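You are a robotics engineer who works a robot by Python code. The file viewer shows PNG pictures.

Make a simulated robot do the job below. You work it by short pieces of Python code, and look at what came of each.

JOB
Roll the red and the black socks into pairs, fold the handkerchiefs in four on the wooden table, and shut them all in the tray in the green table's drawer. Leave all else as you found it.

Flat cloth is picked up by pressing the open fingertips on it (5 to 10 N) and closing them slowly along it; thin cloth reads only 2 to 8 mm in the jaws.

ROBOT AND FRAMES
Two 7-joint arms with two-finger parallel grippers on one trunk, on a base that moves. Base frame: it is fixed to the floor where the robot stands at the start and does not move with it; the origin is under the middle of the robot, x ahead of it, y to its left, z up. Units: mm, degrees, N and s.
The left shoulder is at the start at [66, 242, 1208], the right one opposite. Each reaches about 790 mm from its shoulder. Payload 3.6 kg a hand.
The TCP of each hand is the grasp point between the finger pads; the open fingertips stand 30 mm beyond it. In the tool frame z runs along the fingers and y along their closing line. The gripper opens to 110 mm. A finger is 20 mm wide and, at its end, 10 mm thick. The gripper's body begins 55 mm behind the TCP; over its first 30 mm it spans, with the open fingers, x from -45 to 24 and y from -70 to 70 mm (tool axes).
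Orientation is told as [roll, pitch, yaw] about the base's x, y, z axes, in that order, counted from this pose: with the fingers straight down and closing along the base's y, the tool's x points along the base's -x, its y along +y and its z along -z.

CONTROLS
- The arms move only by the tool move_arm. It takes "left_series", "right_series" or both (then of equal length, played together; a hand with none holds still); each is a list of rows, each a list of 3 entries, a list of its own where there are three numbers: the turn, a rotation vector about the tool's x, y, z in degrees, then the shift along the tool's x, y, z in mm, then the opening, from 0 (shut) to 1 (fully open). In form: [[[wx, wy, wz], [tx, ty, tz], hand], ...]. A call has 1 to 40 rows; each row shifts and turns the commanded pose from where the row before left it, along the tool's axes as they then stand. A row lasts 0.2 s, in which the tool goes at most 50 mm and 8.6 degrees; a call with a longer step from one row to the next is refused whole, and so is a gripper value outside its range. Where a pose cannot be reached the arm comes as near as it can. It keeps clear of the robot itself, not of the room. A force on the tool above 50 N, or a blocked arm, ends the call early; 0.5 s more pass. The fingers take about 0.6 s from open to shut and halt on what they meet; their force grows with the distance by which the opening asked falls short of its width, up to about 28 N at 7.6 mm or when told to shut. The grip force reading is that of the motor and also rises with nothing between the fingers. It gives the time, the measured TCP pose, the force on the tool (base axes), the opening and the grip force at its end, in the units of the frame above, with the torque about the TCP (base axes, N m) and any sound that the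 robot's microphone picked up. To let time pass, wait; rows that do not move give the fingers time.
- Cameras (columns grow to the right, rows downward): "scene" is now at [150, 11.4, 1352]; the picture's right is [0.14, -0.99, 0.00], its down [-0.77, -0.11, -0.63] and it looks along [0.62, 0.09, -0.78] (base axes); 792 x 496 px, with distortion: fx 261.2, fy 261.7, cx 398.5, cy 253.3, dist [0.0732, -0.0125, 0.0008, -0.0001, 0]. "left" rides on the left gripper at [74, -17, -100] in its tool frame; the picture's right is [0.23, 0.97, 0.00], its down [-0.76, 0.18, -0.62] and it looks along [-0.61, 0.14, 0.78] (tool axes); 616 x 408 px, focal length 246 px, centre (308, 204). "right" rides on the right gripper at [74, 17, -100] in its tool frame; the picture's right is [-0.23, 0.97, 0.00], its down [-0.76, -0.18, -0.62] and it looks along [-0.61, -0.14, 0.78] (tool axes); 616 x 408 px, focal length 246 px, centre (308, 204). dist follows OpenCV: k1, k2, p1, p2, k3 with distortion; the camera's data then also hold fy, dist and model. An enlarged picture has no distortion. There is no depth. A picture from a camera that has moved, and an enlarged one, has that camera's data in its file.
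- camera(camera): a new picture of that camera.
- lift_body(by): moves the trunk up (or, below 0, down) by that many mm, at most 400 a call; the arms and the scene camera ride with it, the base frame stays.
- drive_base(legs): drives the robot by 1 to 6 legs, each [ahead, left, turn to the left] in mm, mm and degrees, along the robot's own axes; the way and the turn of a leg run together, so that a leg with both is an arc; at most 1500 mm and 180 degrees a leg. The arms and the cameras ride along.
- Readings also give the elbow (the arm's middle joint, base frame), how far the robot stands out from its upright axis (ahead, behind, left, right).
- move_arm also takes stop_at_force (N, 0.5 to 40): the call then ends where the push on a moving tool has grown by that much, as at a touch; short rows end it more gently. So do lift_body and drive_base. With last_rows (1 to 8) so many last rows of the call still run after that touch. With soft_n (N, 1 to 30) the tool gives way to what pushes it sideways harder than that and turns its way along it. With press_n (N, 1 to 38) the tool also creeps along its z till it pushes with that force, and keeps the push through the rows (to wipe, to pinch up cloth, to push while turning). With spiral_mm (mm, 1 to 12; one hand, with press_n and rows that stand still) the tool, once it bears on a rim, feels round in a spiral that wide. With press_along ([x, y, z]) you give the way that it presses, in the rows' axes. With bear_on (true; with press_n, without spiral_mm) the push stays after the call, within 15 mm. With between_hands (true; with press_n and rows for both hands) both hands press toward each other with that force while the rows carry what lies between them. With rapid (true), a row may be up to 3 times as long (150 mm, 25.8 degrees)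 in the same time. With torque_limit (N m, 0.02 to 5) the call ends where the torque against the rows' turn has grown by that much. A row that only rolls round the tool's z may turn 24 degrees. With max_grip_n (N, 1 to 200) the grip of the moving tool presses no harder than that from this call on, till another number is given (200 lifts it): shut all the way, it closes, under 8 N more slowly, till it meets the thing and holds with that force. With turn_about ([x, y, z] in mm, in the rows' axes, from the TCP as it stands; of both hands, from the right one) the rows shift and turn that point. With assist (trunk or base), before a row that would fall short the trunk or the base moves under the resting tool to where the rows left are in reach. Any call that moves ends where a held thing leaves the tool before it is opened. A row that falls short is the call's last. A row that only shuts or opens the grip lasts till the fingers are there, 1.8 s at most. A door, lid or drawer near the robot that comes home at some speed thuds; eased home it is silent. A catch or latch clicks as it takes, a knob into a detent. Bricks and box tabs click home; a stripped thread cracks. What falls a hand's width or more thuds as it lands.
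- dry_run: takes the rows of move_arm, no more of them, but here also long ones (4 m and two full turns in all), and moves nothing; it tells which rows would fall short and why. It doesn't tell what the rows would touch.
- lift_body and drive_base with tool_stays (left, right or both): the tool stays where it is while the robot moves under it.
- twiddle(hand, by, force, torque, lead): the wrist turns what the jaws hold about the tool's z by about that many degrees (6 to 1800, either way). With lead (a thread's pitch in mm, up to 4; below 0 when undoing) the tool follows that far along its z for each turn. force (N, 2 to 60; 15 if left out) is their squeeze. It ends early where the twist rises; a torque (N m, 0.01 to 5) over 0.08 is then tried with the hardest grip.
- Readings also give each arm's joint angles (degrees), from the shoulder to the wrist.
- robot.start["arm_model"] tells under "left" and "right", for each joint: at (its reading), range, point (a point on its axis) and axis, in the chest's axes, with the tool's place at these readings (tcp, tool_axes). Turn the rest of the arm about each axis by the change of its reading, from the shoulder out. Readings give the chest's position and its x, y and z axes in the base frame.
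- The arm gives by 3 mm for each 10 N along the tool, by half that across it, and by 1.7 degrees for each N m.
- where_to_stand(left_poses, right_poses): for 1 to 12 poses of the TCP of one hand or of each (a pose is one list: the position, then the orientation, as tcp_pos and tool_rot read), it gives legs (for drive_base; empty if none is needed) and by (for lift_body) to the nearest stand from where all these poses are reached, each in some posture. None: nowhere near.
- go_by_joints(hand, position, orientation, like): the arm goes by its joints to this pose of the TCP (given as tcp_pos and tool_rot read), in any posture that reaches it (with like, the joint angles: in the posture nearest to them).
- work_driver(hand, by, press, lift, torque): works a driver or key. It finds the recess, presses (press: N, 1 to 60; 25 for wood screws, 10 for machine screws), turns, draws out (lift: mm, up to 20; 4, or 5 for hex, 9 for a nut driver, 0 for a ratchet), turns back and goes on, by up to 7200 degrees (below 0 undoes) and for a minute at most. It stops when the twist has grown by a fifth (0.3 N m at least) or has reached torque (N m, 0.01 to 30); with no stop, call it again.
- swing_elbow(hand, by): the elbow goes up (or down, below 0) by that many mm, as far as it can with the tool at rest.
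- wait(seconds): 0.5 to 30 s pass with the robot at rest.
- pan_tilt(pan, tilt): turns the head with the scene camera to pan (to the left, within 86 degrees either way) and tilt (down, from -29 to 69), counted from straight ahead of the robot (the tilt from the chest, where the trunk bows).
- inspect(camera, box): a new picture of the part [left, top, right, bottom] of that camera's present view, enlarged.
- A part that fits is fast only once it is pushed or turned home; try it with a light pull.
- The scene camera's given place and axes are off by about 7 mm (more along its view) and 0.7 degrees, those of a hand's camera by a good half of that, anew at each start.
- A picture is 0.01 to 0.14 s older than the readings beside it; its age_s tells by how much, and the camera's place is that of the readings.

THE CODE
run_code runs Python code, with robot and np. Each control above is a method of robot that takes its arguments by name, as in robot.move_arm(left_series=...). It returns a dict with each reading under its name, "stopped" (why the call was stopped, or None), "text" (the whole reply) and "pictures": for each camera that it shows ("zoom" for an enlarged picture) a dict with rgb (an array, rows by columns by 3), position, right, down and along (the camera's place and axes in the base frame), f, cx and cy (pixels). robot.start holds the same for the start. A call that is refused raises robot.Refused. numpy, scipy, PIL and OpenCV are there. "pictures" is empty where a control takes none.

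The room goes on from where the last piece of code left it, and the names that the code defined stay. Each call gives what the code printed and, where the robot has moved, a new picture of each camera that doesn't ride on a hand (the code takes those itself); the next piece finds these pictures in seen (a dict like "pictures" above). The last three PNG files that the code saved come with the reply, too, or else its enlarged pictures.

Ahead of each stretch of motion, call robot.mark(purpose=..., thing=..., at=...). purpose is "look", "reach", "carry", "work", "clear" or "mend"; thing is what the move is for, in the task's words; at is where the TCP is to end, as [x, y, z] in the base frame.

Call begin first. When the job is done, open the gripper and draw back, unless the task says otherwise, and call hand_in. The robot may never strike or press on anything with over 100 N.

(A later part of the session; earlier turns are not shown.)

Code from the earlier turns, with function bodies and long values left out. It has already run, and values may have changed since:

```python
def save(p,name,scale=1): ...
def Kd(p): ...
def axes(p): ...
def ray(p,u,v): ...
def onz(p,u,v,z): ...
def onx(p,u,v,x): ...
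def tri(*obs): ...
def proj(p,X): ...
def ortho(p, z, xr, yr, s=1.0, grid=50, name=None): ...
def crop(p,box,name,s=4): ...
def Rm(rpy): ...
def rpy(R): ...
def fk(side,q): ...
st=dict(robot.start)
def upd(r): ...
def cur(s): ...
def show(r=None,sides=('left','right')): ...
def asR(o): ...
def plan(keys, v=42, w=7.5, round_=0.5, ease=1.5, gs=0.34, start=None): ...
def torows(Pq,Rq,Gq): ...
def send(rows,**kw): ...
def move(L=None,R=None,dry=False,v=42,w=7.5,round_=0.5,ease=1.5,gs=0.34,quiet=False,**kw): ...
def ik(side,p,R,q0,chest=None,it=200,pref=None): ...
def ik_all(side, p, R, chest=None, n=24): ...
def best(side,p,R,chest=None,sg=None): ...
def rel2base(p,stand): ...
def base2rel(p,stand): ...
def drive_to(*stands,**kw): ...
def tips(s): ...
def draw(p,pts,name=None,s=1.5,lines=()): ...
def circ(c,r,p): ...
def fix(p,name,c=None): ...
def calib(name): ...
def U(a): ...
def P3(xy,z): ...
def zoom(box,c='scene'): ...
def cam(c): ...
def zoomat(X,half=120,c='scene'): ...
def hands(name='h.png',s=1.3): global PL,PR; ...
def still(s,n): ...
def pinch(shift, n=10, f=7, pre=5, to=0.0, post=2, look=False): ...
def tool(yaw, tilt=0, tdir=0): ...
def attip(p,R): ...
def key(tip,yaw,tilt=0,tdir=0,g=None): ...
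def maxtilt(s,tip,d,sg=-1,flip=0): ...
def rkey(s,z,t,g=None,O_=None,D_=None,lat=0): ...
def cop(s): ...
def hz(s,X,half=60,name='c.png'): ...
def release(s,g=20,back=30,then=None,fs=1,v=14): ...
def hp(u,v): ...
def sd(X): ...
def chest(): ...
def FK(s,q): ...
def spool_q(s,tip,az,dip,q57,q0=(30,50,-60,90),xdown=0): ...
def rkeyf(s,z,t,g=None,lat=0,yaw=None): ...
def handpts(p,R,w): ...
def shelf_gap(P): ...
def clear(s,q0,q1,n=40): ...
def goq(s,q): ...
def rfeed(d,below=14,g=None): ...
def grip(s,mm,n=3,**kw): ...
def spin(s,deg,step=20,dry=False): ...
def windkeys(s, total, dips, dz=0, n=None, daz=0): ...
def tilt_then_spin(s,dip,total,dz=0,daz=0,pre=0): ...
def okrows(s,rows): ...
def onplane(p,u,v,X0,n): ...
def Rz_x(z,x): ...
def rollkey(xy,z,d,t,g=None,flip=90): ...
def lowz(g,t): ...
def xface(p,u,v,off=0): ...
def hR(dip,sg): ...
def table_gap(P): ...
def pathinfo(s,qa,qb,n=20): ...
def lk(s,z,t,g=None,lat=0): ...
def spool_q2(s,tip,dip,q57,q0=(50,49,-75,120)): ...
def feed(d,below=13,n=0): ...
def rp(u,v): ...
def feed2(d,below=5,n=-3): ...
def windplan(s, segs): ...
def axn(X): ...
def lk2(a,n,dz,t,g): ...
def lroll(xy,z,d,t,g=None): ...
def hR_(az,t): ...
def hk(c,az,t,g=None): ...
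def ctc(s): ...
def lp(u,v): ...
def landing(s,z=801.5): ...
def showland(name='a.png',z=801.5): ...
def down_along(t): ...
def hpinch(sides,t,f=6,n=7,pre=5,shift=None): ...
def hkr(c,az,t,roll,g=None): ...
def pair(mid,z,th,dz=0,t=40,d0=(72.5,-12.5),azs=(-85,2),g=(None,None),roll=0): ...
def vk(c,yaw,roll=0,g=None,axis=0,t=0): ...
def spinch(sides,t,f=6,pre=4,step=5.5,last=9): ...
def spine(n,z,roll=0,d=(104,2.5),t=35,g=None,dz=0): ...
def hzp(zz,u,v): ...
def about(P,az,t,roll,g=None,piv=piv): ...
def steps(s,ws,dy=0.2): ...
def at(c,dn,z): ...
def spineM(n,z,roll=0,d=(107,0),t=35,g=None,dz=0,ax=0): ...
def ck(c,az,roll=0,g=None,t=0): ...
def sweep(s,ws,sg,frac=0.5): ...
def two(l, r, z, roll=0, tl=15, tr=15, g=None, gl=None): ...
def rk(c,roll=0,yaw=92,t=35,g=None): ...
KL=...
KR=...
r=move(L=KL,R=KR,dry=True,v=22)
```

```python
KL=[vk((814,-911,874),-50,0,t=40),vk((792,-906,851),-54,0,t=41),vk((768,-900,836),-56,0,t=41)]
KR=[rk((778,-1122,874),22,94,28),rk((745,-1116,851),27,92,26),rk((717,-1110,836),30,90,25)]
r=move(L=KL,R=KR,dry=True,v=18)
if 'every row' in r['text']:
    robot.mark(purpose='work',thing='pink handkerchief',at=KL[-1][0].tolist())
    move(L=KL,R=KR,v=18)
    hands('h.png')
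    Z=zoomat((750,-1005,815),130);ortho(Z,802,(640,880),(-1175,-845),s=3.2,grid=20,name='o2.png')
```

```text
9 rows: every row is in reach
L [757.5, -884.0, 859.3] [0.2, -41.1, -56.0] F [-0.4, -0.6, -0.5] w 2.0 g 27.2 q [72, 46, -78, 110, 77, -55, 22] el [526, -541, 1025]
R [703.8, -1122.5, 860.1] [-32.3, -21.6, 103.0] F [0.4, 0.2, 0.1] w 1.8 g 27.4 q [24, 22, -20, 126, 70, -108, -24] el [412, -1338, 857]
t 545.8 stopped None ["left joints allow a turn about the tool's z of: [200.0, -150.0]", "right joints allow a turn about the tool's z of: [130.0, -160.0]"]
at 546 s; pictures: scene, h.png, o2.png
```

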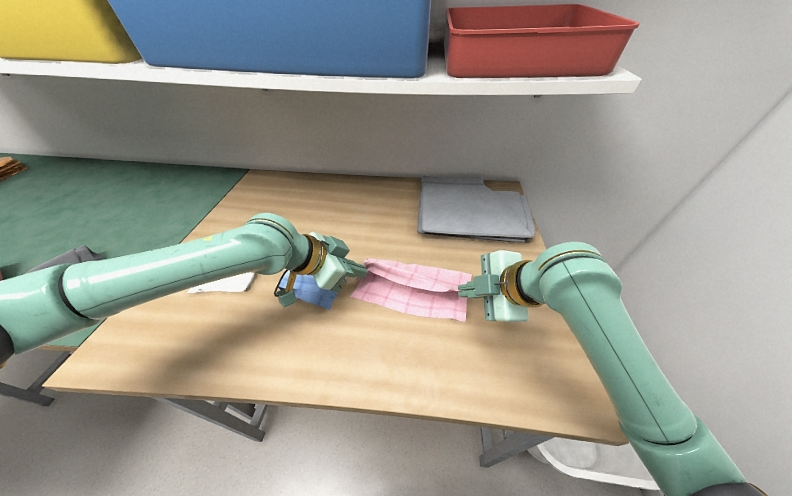

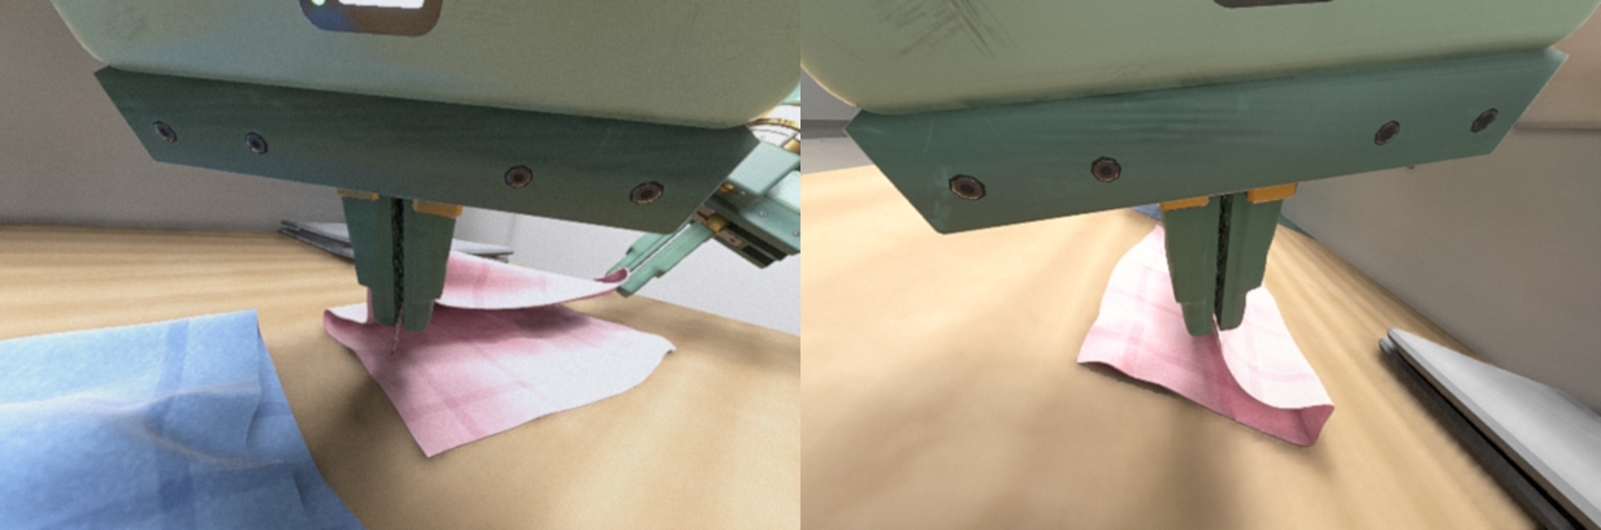

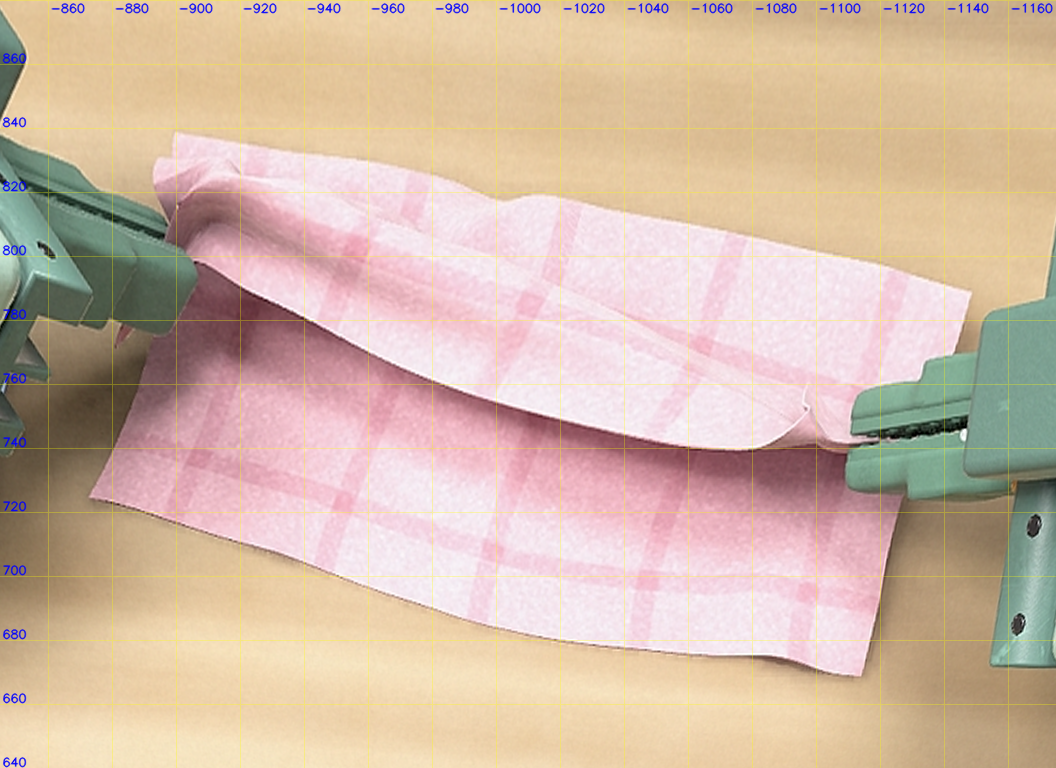

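```python
u_=U(-13)[:2];v_=U(-103)[:2]
def PLf(s,z,o=16): return np.r_[np.array([725,-873])+s*u_+o*v_,z]
def PRf(s,z,o=14): return np.r_[np.array([669,-1114])+s*u_-o*v_,z]
KL=[vk(PLf(85,868),-56,0,t=41),vk(PLf(127,890),-56,0,t=40),vk(PLf(124,866),-56,0,t=41),vk(PLf(92,843),-56,0,t=41),vk(PLf(52,828),-56,0,t=41)]
KR=[rk(PRf(85,872),24,88,27),rk(PRf(130,898),16,86,29),rk(PRf(126,873),20,86,28),rk(PRf(92,847),26,88,26),rk(PRf(46,830),30,90,25)]
r=move(L=KL,R=KR,dry=True,v=20)
if 'every row' in r['text']:
    robot.mark(purpose='mend',thing='pink handkerchief',at=KL[-1][0].tolist())
    move(L=KL,R=KR,v=20,round_=0.35)
    hands('h.png')
    Z=zoomat((750,-1005,815),130);ortho(Z,802,(640,880),(-1175,-845),s=3.2,grid=20,name='o2.png')
```

```text
14 rows: every row is in reach
L [761.3, -883.8, 850.8] [0.0, -40.9, -56.0] F [-0.6, -1.3, -0.3] w 2.0 g 27.8 q [70, 46, -77, 108, 77, -54, 20] el [526, -544, 1020]
R [703.2, -1123.3, 853.4] [-32.9, -21.4, 103.2] F [0.8, 0.8, 0.3] w 1.8 g 26.7 q [23, 22, -20, 126, 68, -106, -26] el [405, -1336, 854]
t 549.7 stopped None ["left joints allow a turn about the tool's z of: [270.0, -150.0]", "right joints allow a turn about the tool's z of: [120.0, -160.0]"]
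at 550 s; pictures: scene, h.png, o2.png
```

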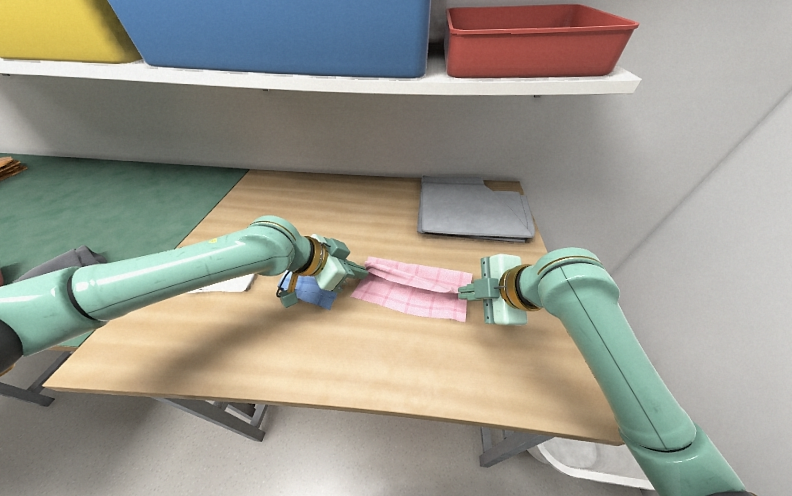

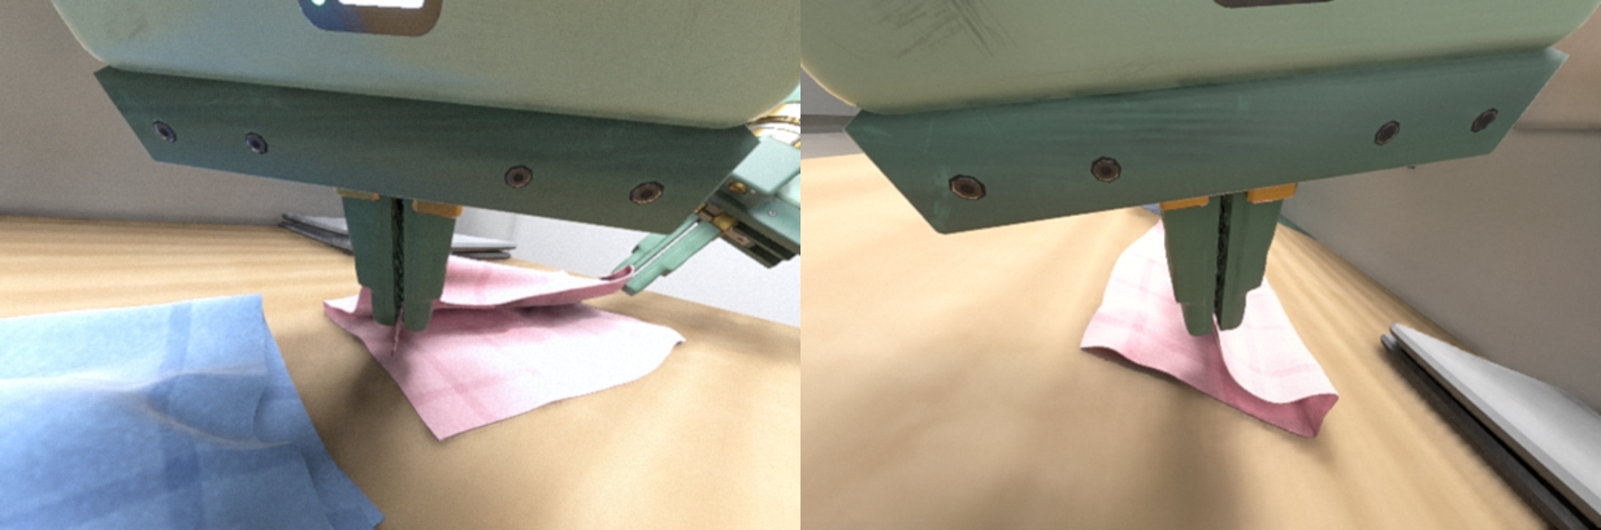

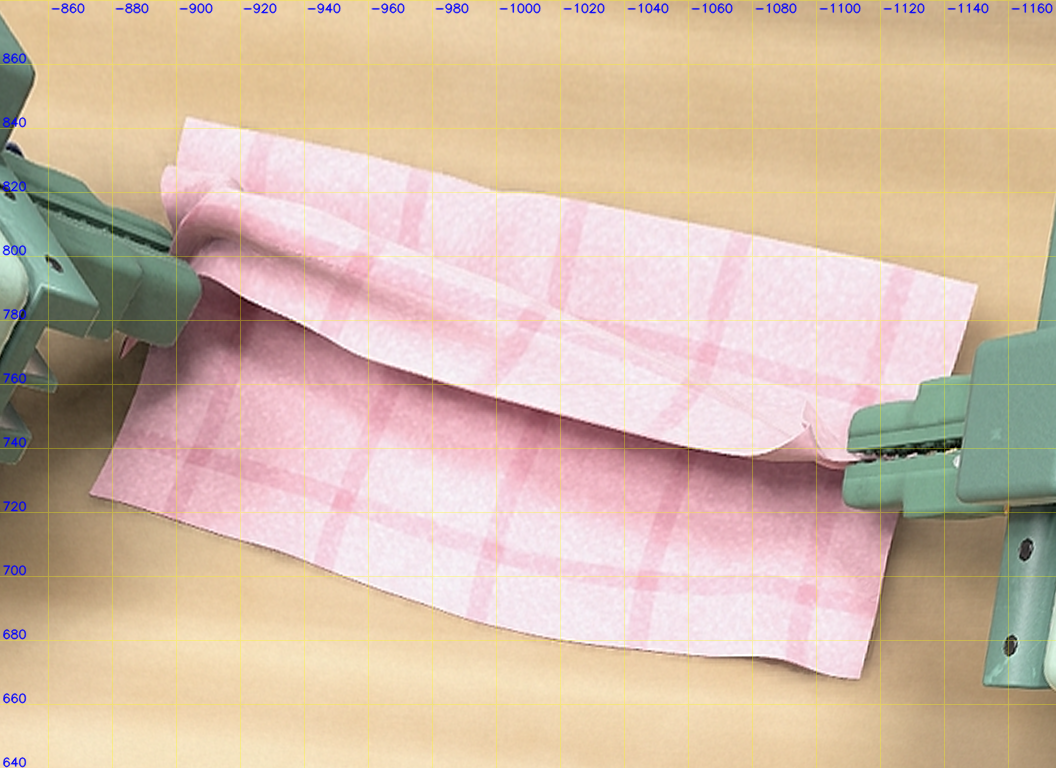

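```python
KL=[vk(PLf(27,823,16),-57,0,t=42),vk(PLf(28,811,16),-57,0,t=42)]
KR=[rk(PRf(17,824,15),33,90,25),rk(PRf(18,811,15),35,90,25)]
for k in KR[-1:]+KL[-1:]: print(handpts(k[0],k[1],4)[:,2].min())
r=move(L=KL,R=KR,dry=True,v=12)
if 'every row' in r['text']:
    robot.mark(purpose='work',thing='pink handkerchief',at=KL[-1][0].tolist())
    move(L=KL,R=KR,v=12,round_=0.35)
    hands('h.png')
    Z=zoomat((750,-1005,815),130);ortho(Z,803,(640,880),(-1175,-845),s=3.2,grid=20,name='o2.png')
```

```text
799.5080437604978
804.3086939364115
6 rows: every row is in reach
L [737.6, -878.4, 834.9] [-0.1, -42.1, -56.9] F [-0.3, -1.1, 1.7] w 2.0 g 28.0 q [68, 49, -79, 112, 73, -50, 20] el [511, -532, 1015]
R [673.7, -1116.1, 833.4] [-37.5, -20.1, 105.0] F [0.6, 0.4, 1.5] w 1.8 g 26.8 q [14, 21, -20, 130, 57, -97, -33] el [358, -1334, 843]
t 551.3 stopped None ["left joints allow a turn about the tool's z of: [280.0, -160.0]", "right joints allow a turn about the tool's z of: [80.0, -230.0]"]
at 551 s; pictures: scene, h.png, o2.png
```

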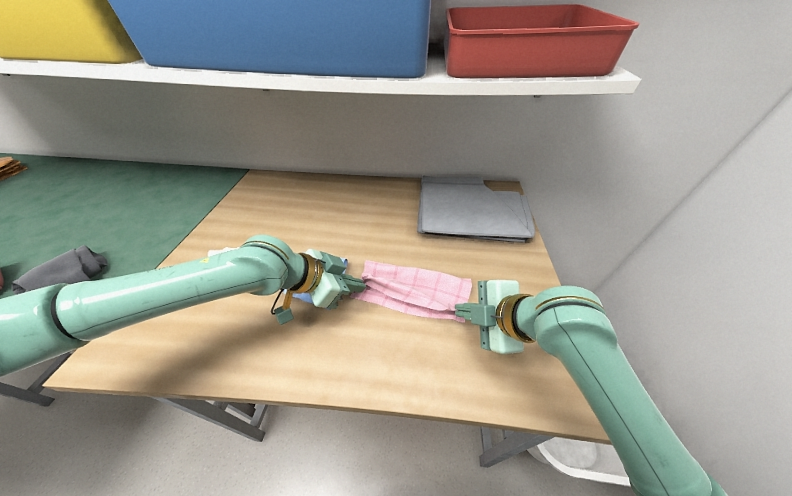

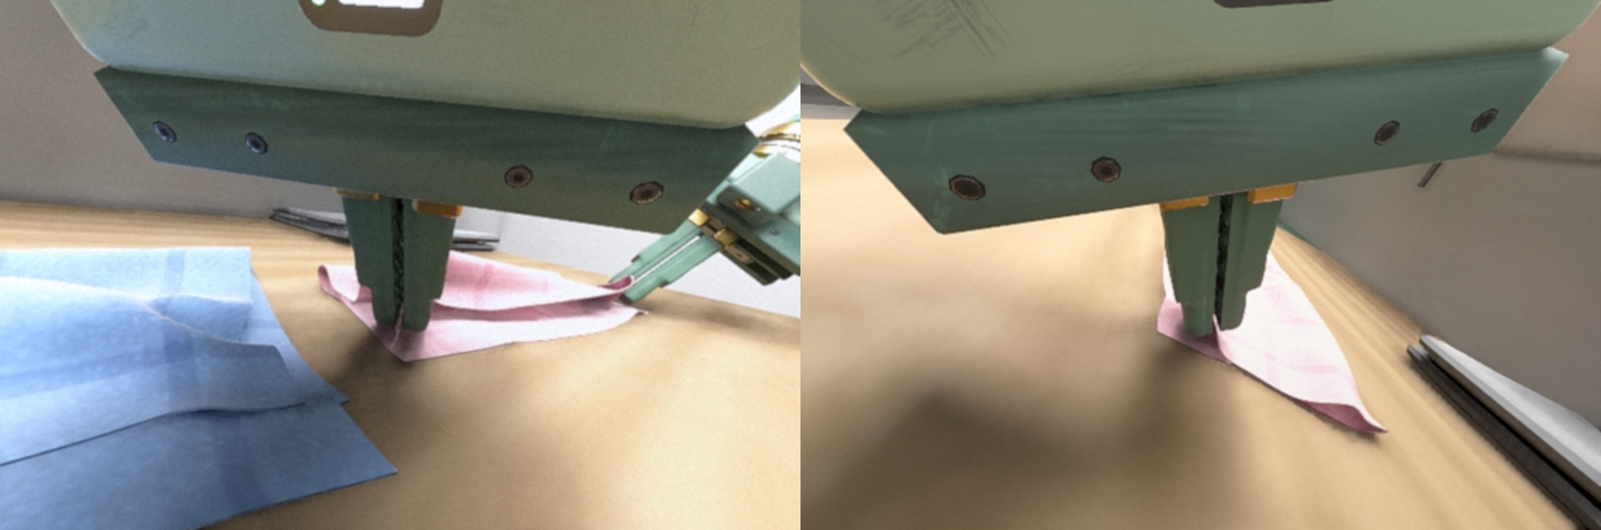

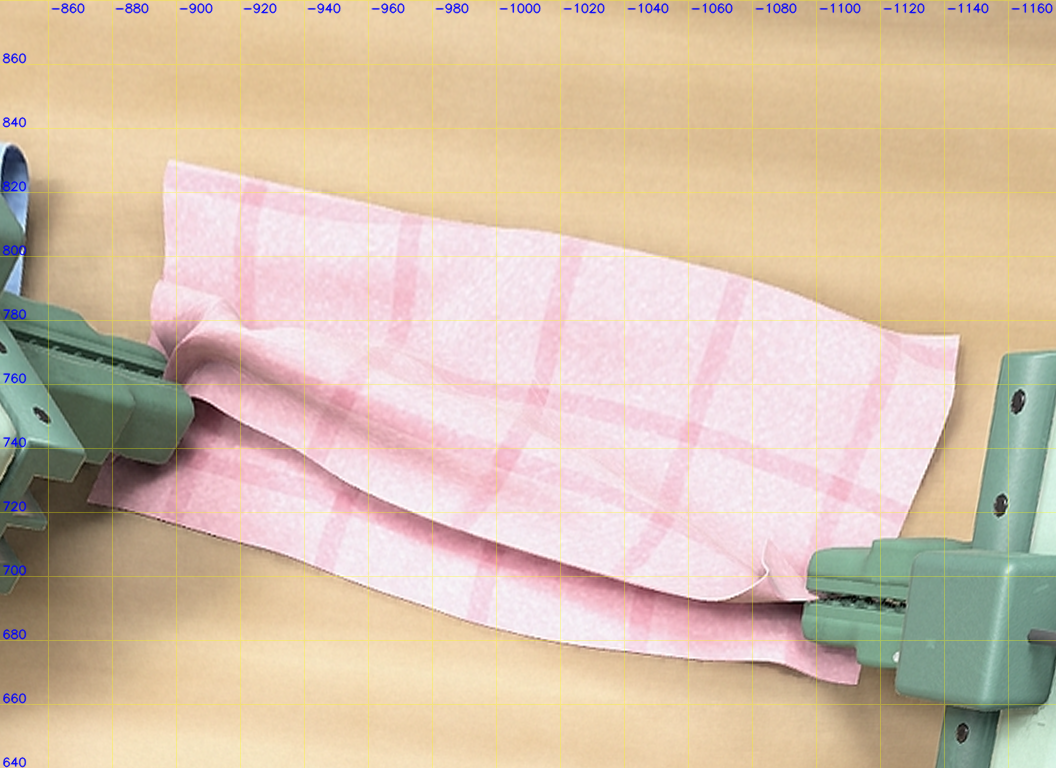

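```python
KL=[vk(PLf(20,818,11),-57,0,26,t=42),vk(PLf(14,845,8),-52,0,28,t=40),vk((705,-945,846),-30,0,31,t=34),hkr((686,-995,822),-13,28,0,32)]
KR=[rk(PRf(10,822,6),35,90,25,20),rk(PRf(8,850,0),28,95,24,24),vk((745,-1075,872),135,0,30,t=16),vk((800,-1022,846),167,0,32,t=12)]
r=move(L=KL,R=KR,dry=True,v=[12,24,36,36])
if 'every row' in r['text']:
    robot.mark(purpose='clear',thing='pink handkerchief',at=KL[1][0].tolist())
    r=send({'left':[[[0,0,0],[0,0,-1],12/110],[[0,0,0],[0,0,-1],24/110]],'right':[[[0,0,0],[0,-4,0],9/110],[[0,0,0],[0,-4,0],17/110]]})
    robot.mark(purpose='reach',thing='pink handkerchief',at=KL[-1][0].tolist())
    move(L=KL,R=KR,v=[12,24,36,36],round_=0.4)
    hands('h.png')
    Zl=zoomat((692,-996,803),45,'left');ortho(Zl,802,(660,740),(-1055,-940),s=7,grid=10,name='o.png')
    Zr=zoomat((795,-1022,808),60,'right');ortho(Zr,808,(750,840),(-1090,-955),s=6,grid=10,name='o2.png')
```

```text
15 rows: every row is in reach
L [680.7, -993.5, 852.9] [-0.2, -28.1, -12.9] F [0.0, 0.0, -0.2] w 30.0 g 0.1 q [72, 17, -84, 114, 74, -115, 116] el [587, -685, 988]
R [805.8, -1023.0, 875.8] [-0.2, -12.0, 167.1] F [0.8, -0.3, -0.2] w 30.8 g 0.0 q [76, -2, -49, 51, 108, -141, -71] el [608, -1196, 1022]
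t 555.7 stopped None ["left joints allow a turn about the tool's z of: [300.0, -90.0]", "right joints allow a turn about the tool's z of: [260.0, -100.0]"]
at 556 s; pictures: scene, h.png, o.png, o2.png
```

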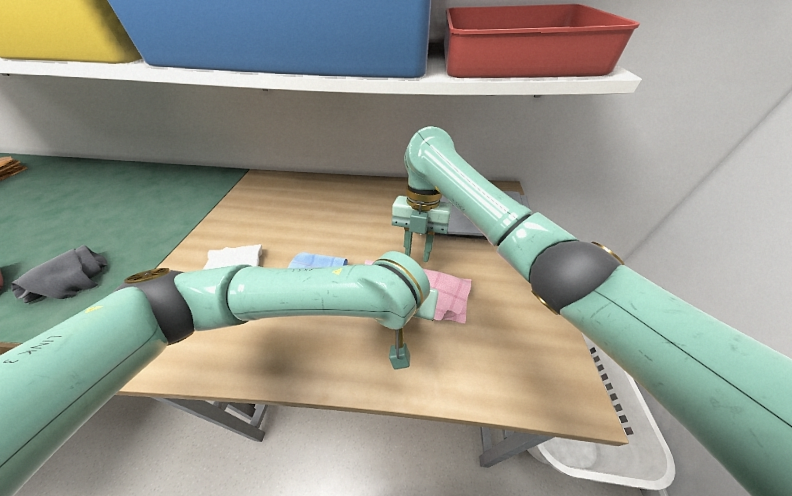

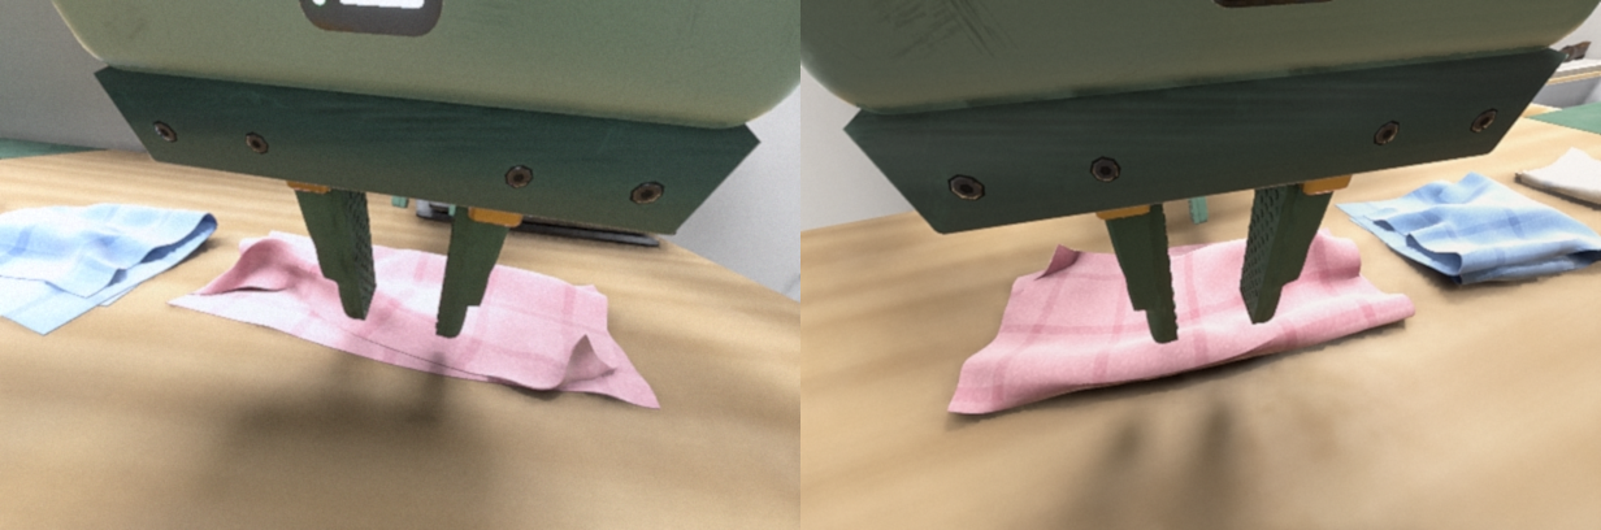

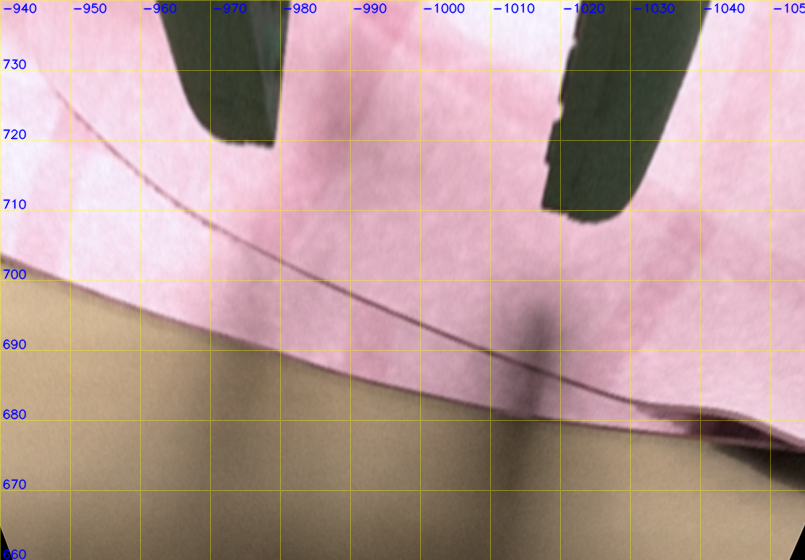

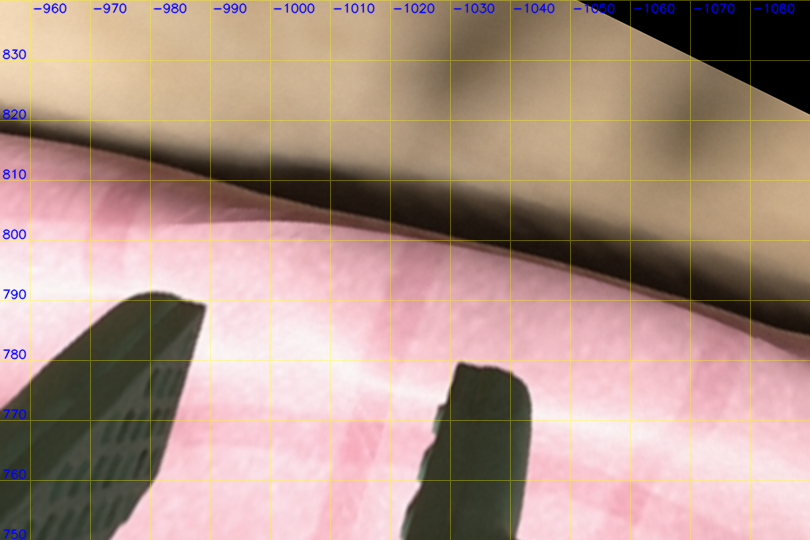

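```python
KL=[hkr((692,-992,814),-16,35,0,32),hkr((692.5,-992,803.5),-16,35,0,32)]
KR=[vk((790,-1021,830),167,0,34,t=4),vk((789,-1021,807),167,0,34,t=3)]
robot.mark(purpose='reach',thing='pink handkerchief',at=KL[-1][0].tolist())
r=move(L=KL,R=KR,v=12)
Zl=hz('left',(692,-992,803),30,'l0.png')
r=send({s:still(s,4)+steps(s,[29,25,21,17,13,9,5,0,0,0]) for s in('left','right')},press_n=7,press_along=down_along(18));show(r)
print(ctc('left'),cur('right')[0])
Zl=hz('left',(692,-992,803),30,'l.png');Zr=hz('right',(789,-1021,803),45,'r.png')
```

```text
L [683.4, -989.7, 833.2] [0.4, -35.1, -16.4] F [-0.2, -0.7, -0.2] w 30.0 g 0.1 q [68, 19, -87, 116, 59, -108, 111] el [574, -671, 973]
R [790.4, -1021.7, 836.4] [0.1, -3.1, 167.0] F [0.4, 0.1, 0.3] w 33.8 g 0.1 q [68, 2, -52, 66, 95, -133, -71] el [589, -1216, 979]
t 557.4 stopped None ["left joints allow a turn about the tool's z of: [330.0, -110.0]", "right joints allow a turn about the tool's z of: [240.0, -100.0]"]
L [685.4, -990.9, 831.9] [0.2, -35.4, -16.1] F [0.2, -0.6, 6.2] w 4.8 g 3.4 q [68, 19, -87, 116, 58, -107, 110] el [574, -672, 971]
R [791.5, -1021.4, 832.6] [0.2, -2.9, 167.0] F [-0.9, 0.5, 7.8] w 1.8 g 28.0 q [68, 1, -52, 65, 94, -132, -72] el [589, -1214, 979]
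t 565.4 stopped None ["left joints allow a turn about the tool's z of: [330.0, -110.0]", "right joints allow a turn about the tool's z of: [240.0, -100.0]"]
[ 694.3 -993.4  801.7] [  791.5 -1021.4   832.6]
at 565 s; pictures: scene, l0.png, l.png, r.png
```

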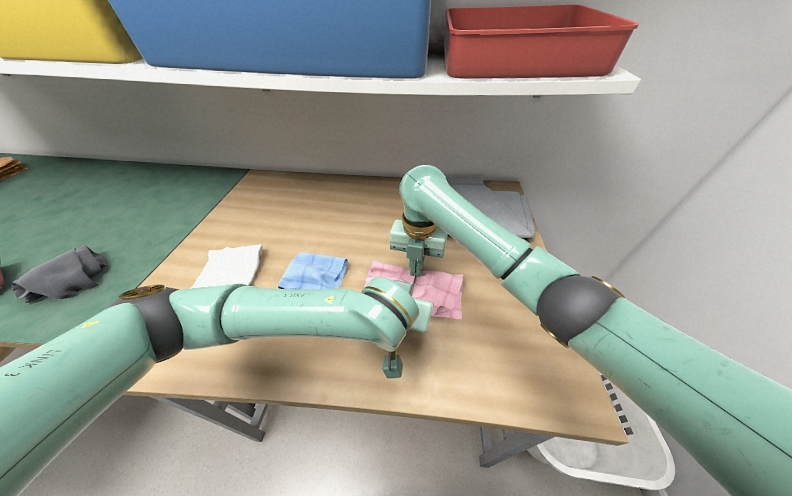

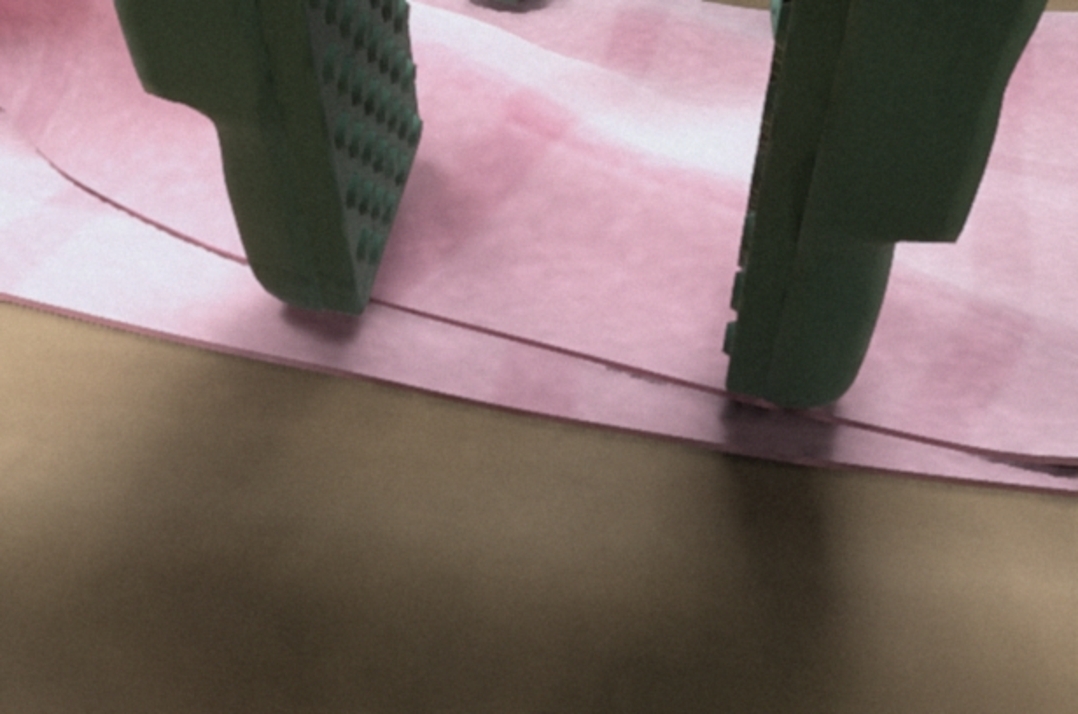

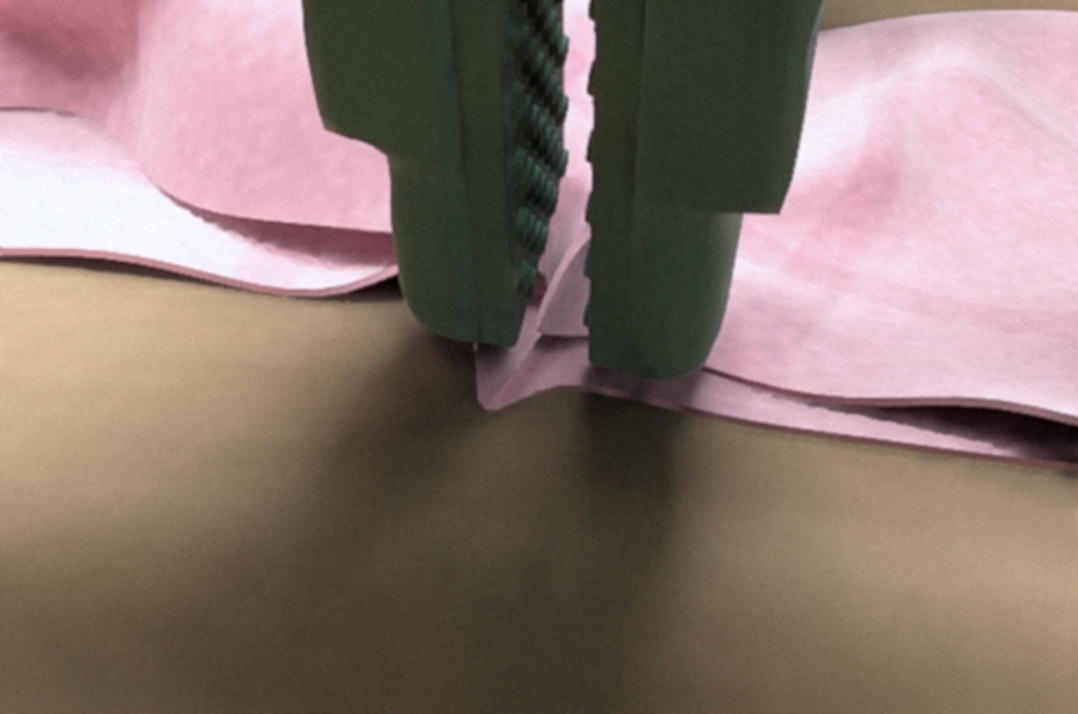

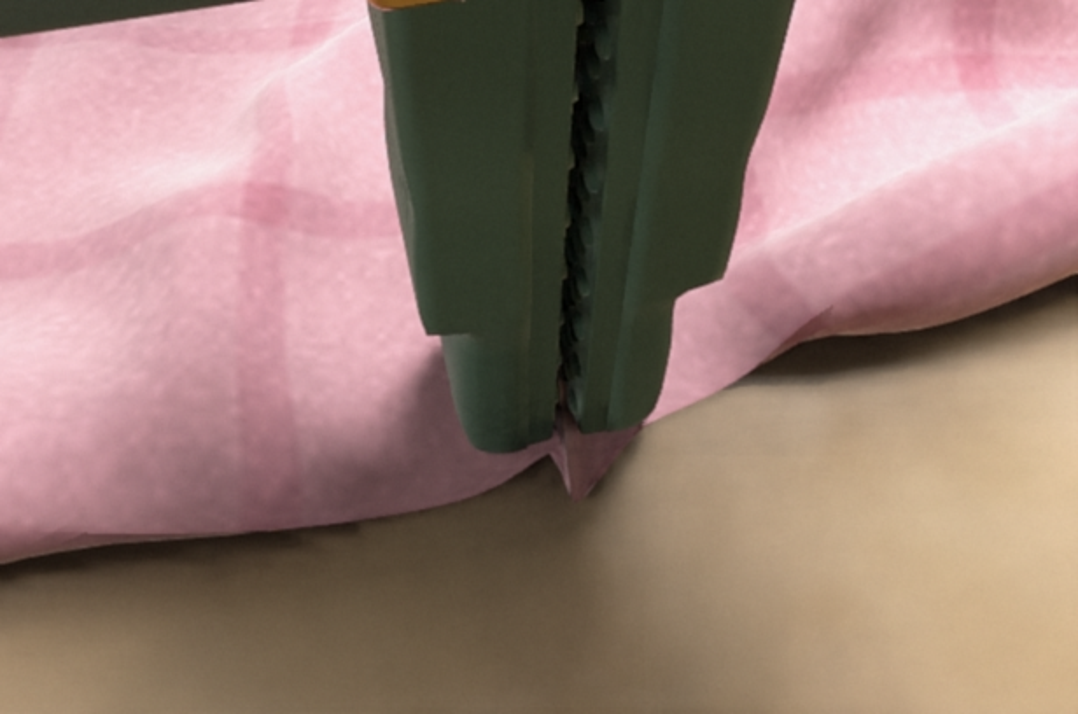

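```python
r=send({'left':[[[0,0,0],[0,0,0],8/110]]});r=send({'left':[[[0,0,0],[0,0,0],0]]});show(r,('left',))
def sp2(n,z,roll=0,az=0,d=103,tl=35,tr=3,g=None,dz=1.5):
    f=np.array(n,float)+d*U(az)[:2]
    return hkr((n[0],n[1],z),az,tl,roll,g),vk((f[0],f[1],z+dz),az+180,roll,g,axis=az,t=tr)
ks=[sp2((691,-990),828,az=-15,d=101.5),sp2((668,-970),880,az=-8,d=103,tl=32),sp2((652,-952),935,az=0,d=104,tl=30)]
ks2=[sp2((652,-959),928,18,d=104,tl=30),sp2((652,-987),900,33,d=104,tl=30),sp2((652,-1045),865,34,d=104,tl=30),sp2((652,-1088),828,34,d=104,tl=30),sp2((652,-1102),811,34,d=104,tl=30)]
Lk,Rk=[k[0] for k in ks],[k[1] for k in ks]
rows,poses=plan({'left':Lk,'right':Rk},v=24);W=poses['right'][0]-190*poses['right'][1][:,:,2];print(shelf_gap(W)-55)
r=move(L=Lk+[k[0] for k in ks2],R=Rk+[k[1] for k in ks2],dry=True,v=24)
if 'every row' in r['text'] and st['left_width']>1 and st['left_grasp_force']>10:
    robot.mark(purpose='work',thing='pink handkerchief',at=Lk[-1][0].tolist())
    r=move(L=Lk,R=Rk,v=24)
    hands('h.png');Zl=hz('left',(700,-952,870),75,'l.png');Zr=hz('right',(720,-952,870),75,'r.png')
```

```text
L [685.9, -990.8, 832.0] [0.0, -35.4, -16.0] F [0.4, -0.8, 2.4] w 2.2 g 19.3 q [68, 19, -86, 116, 58, -107, 110] el [573, -672, 971]
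t 567.5 stopped None ["left joints allow a turn about the tool's z of: [330.0, -110.0]"]
[100.3  95.9  85.6  80.3  79.1  80.1  82.7  87.1  92.   93.8]
19 rows: left hand would fall short: row 17, 18, 19 (row 17: joint 2, 6 at its end (1 is at the shoulder); short by 12.0 mm and 0.0 degrees; no clear posture reaches the last pose from here; it does with the base 0.0 mm ahead and -100.0 to the left; it does with the tool turned by [0.0, -25.0, -17.0] degrees about the base axes; with assist the robot looks for a place from which the rows are in reach)
at 568 s; pictures: scene
```

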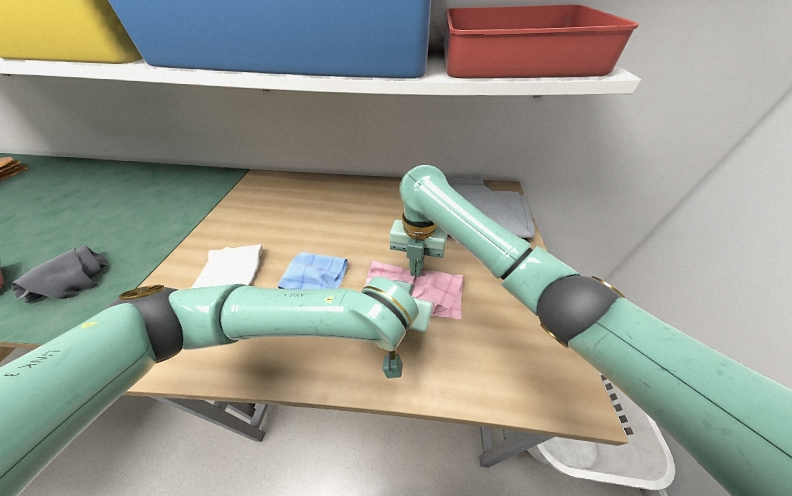

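```python
def pair(c,z,az=-90,roll=0,d=104,tl=30,tr=3,g=None,dz=1.5):
    # c = middle of the spine; az = direction left hand -> right hand; roll>0 at az -90: fingers point away from the robot
    c=np.array(c,float);h=0.5*d*U(az)[:2];n=c-h;f=c+h
    return hkr((n[0],n[1],z),az,tl,roll,g),vk((f[0],f[1],z+dz),az+180,roll,g,axis=az,t=tr)
ks=[pair((742,-1007),828,-16,d=101.5,tl=35),pair((742,-1006),880,-24,d=103,tl=31,tr=4),pair((755,-1005),935,-48,d=104,tl=25,tr=6),pair((812,-1003),937,-90,d=104,tl=20,tr=8)]
kw=dict(d=104,tl=20,tr=8)
ks2=[pair((805,-1003),928,-90,16,**kw),pair((778,-1003),900,-90,30,**kw),pair((720,-1003),865,-90,32,**kw),pair((678,-1003),828,-90,32,**kw),pair((664,-1003),811,-90,32,**kw)]
Lk,Rk=[k[0] for k in ks],[k[1] for k in ks]
rows,poses=plan({'left':Lk,'right':Rk},v=24);W=poses['right'][0]-190*poses['right'][1][:,:,2];print(shelf_gap(W)-55)
Lc=poses['left'][0]+10*poses['left'][1][:,:,0]+30*poses['left'][1][:,:,2];Rc=poses['right'][0]+30*poses['right'][1][:,:,2];print(np.linalg.norm(Lc-Rc,axis=1))
r=move(L=Lk+[k[0] for k in ks2],R=Rk+[k[1] for k in ks2],dry=True,v=24)
if 'every row' in r['text']:
    robot.mark(purpose='work',thing='pink handkerchief',at=Lk[-1][0].tolist())
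    r=move(L=Lk,R=Rk,v=24)
    hands('h.png');Z=zoomat((812,-1003,880),85);save(Z,'z.png',1.4)
```

```text
[100.3  94.7  80.5  67.1  57.3  51.4  48.4  47.1  45.5  43.5  41.8  40.3  39.1  38.2  37.9]
[ 99.4 100.  101.2 102.  102.3 101.4 101.1 102.3 101.4  98.5  96.8  97.1  99.1 102.4 104. ]
24 rows: every row is in reach
L [812.9, -950.8, 963.6] [-0.5, -20.1, -89.9] F [-0.3, -1.1, -0.4] w 2.0 g 18.8 q [85, 16, -62, 74, 118, -112, 0] el [617, -687, 1066]
R [812.6, -1059.7, 964.5] [-0.2, -8.1, 90.2] F [0.3, 0.9, 0.3] w 1.8 g 28.5 q [87, 16, -62, 74, 119, -127, 8] el [620, -1288, 1073]
t 571.1 stopped None ["left joints allow a turn about the tool's z of: [190.0, -210.0]", "right joints allow a turn about the tool's z of: [200.0, -200.0]"]
at 571 s; pictures: scene, h.png, z.png
```

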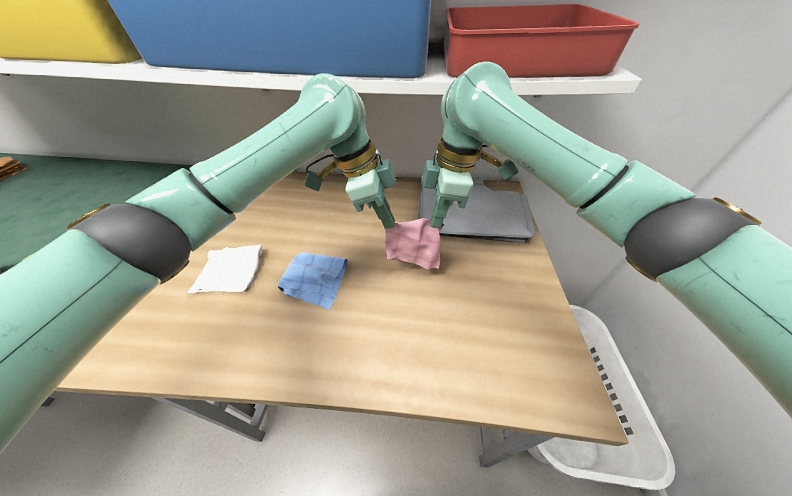

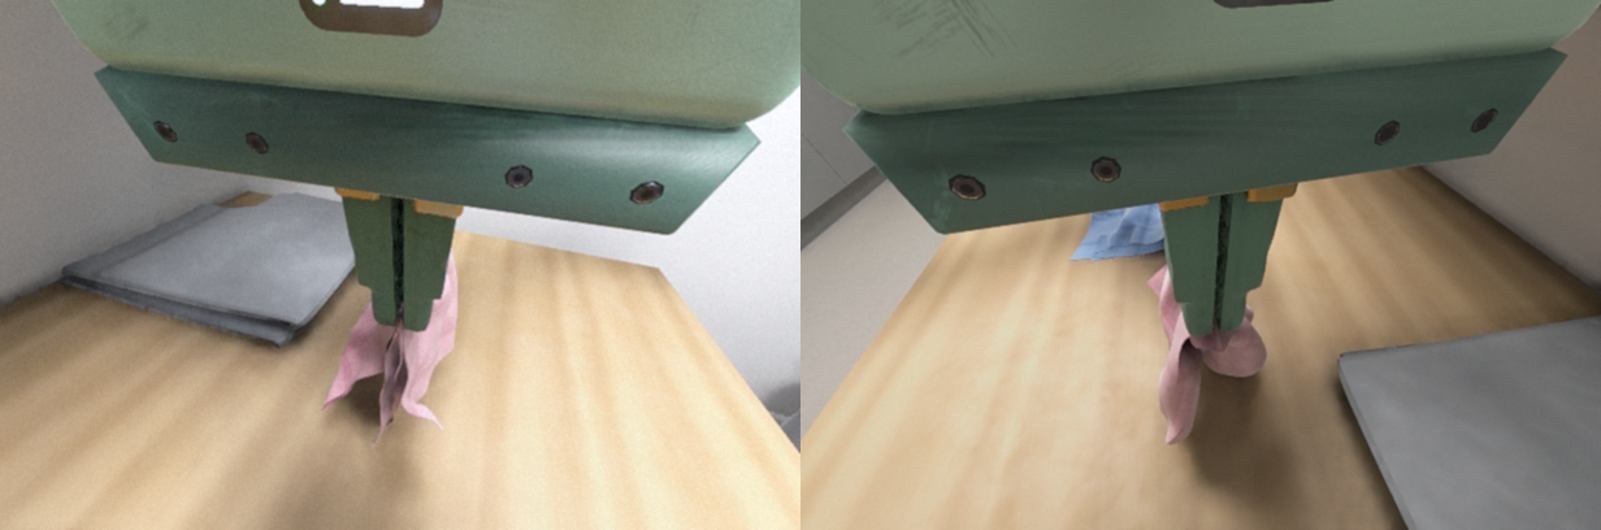

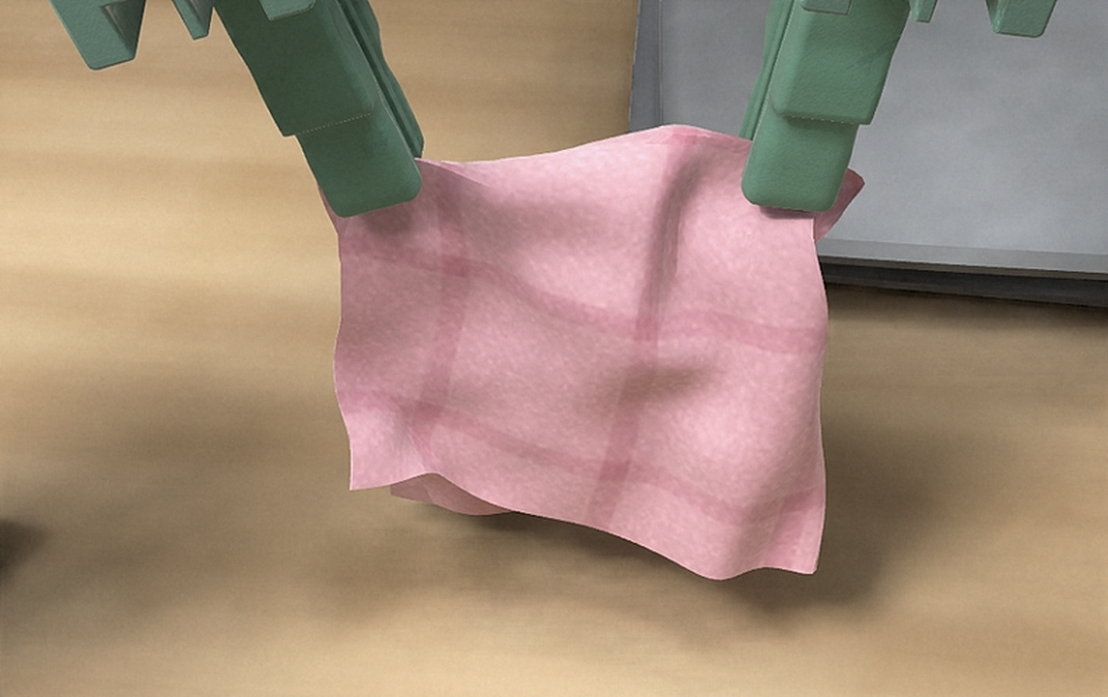

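```python
ks2=[pair((803,-1003),928,-90,16,**kw),pair((772,-1003),905,-90,28,**kw),pair((716,-1003),868,-90,32,**kw),pair((675,-1003),830,-90,32,**kw),pair((660,-1003),811,-90,32,**kw)]
Lk,Rk=[k[0] for k in ks2],[k[1] for k in ks2]
r=move(L=Lk,R=Rk,dry=True,v=18)
if 'every row' in r['text']:
    robot.mark(purpose='work',thing='pink handkerchief',at=Lk[-1][0].tolist())
    r=move(L=Lk,R=Rk,v=18)
    hands('h.png');Z=zoomat((720,-1003,810),95);save(Z,'z.png',1.4)
```

```text
15 rows: every row is in reach
L [642.5, -949.0, 837.9] [33.8, -16.5, -101.0] F [0.3, -1.7, 1.5] w 2.2 g 18.8 q [52, 32, -74, 131, 52, -98, 19] el [508, -604, 932]
R [643.9, -1059.2, 839.0] [-32.2, -6.8, 94.2] F [0.5, 1.2, 0.3] w 1.8 g 27.6 q [56, 31, -76, 131, 60, -117, 31] el [522, -1368, 941]
t 575.4 stopped None ["left joints allow a turn about the tool's z of: [250.0, -180.0]", "right joints allow a turn about the tool's z of: [190.0, -250.0]"]
at 575 s; pictures: scene, h.png, z.png
```

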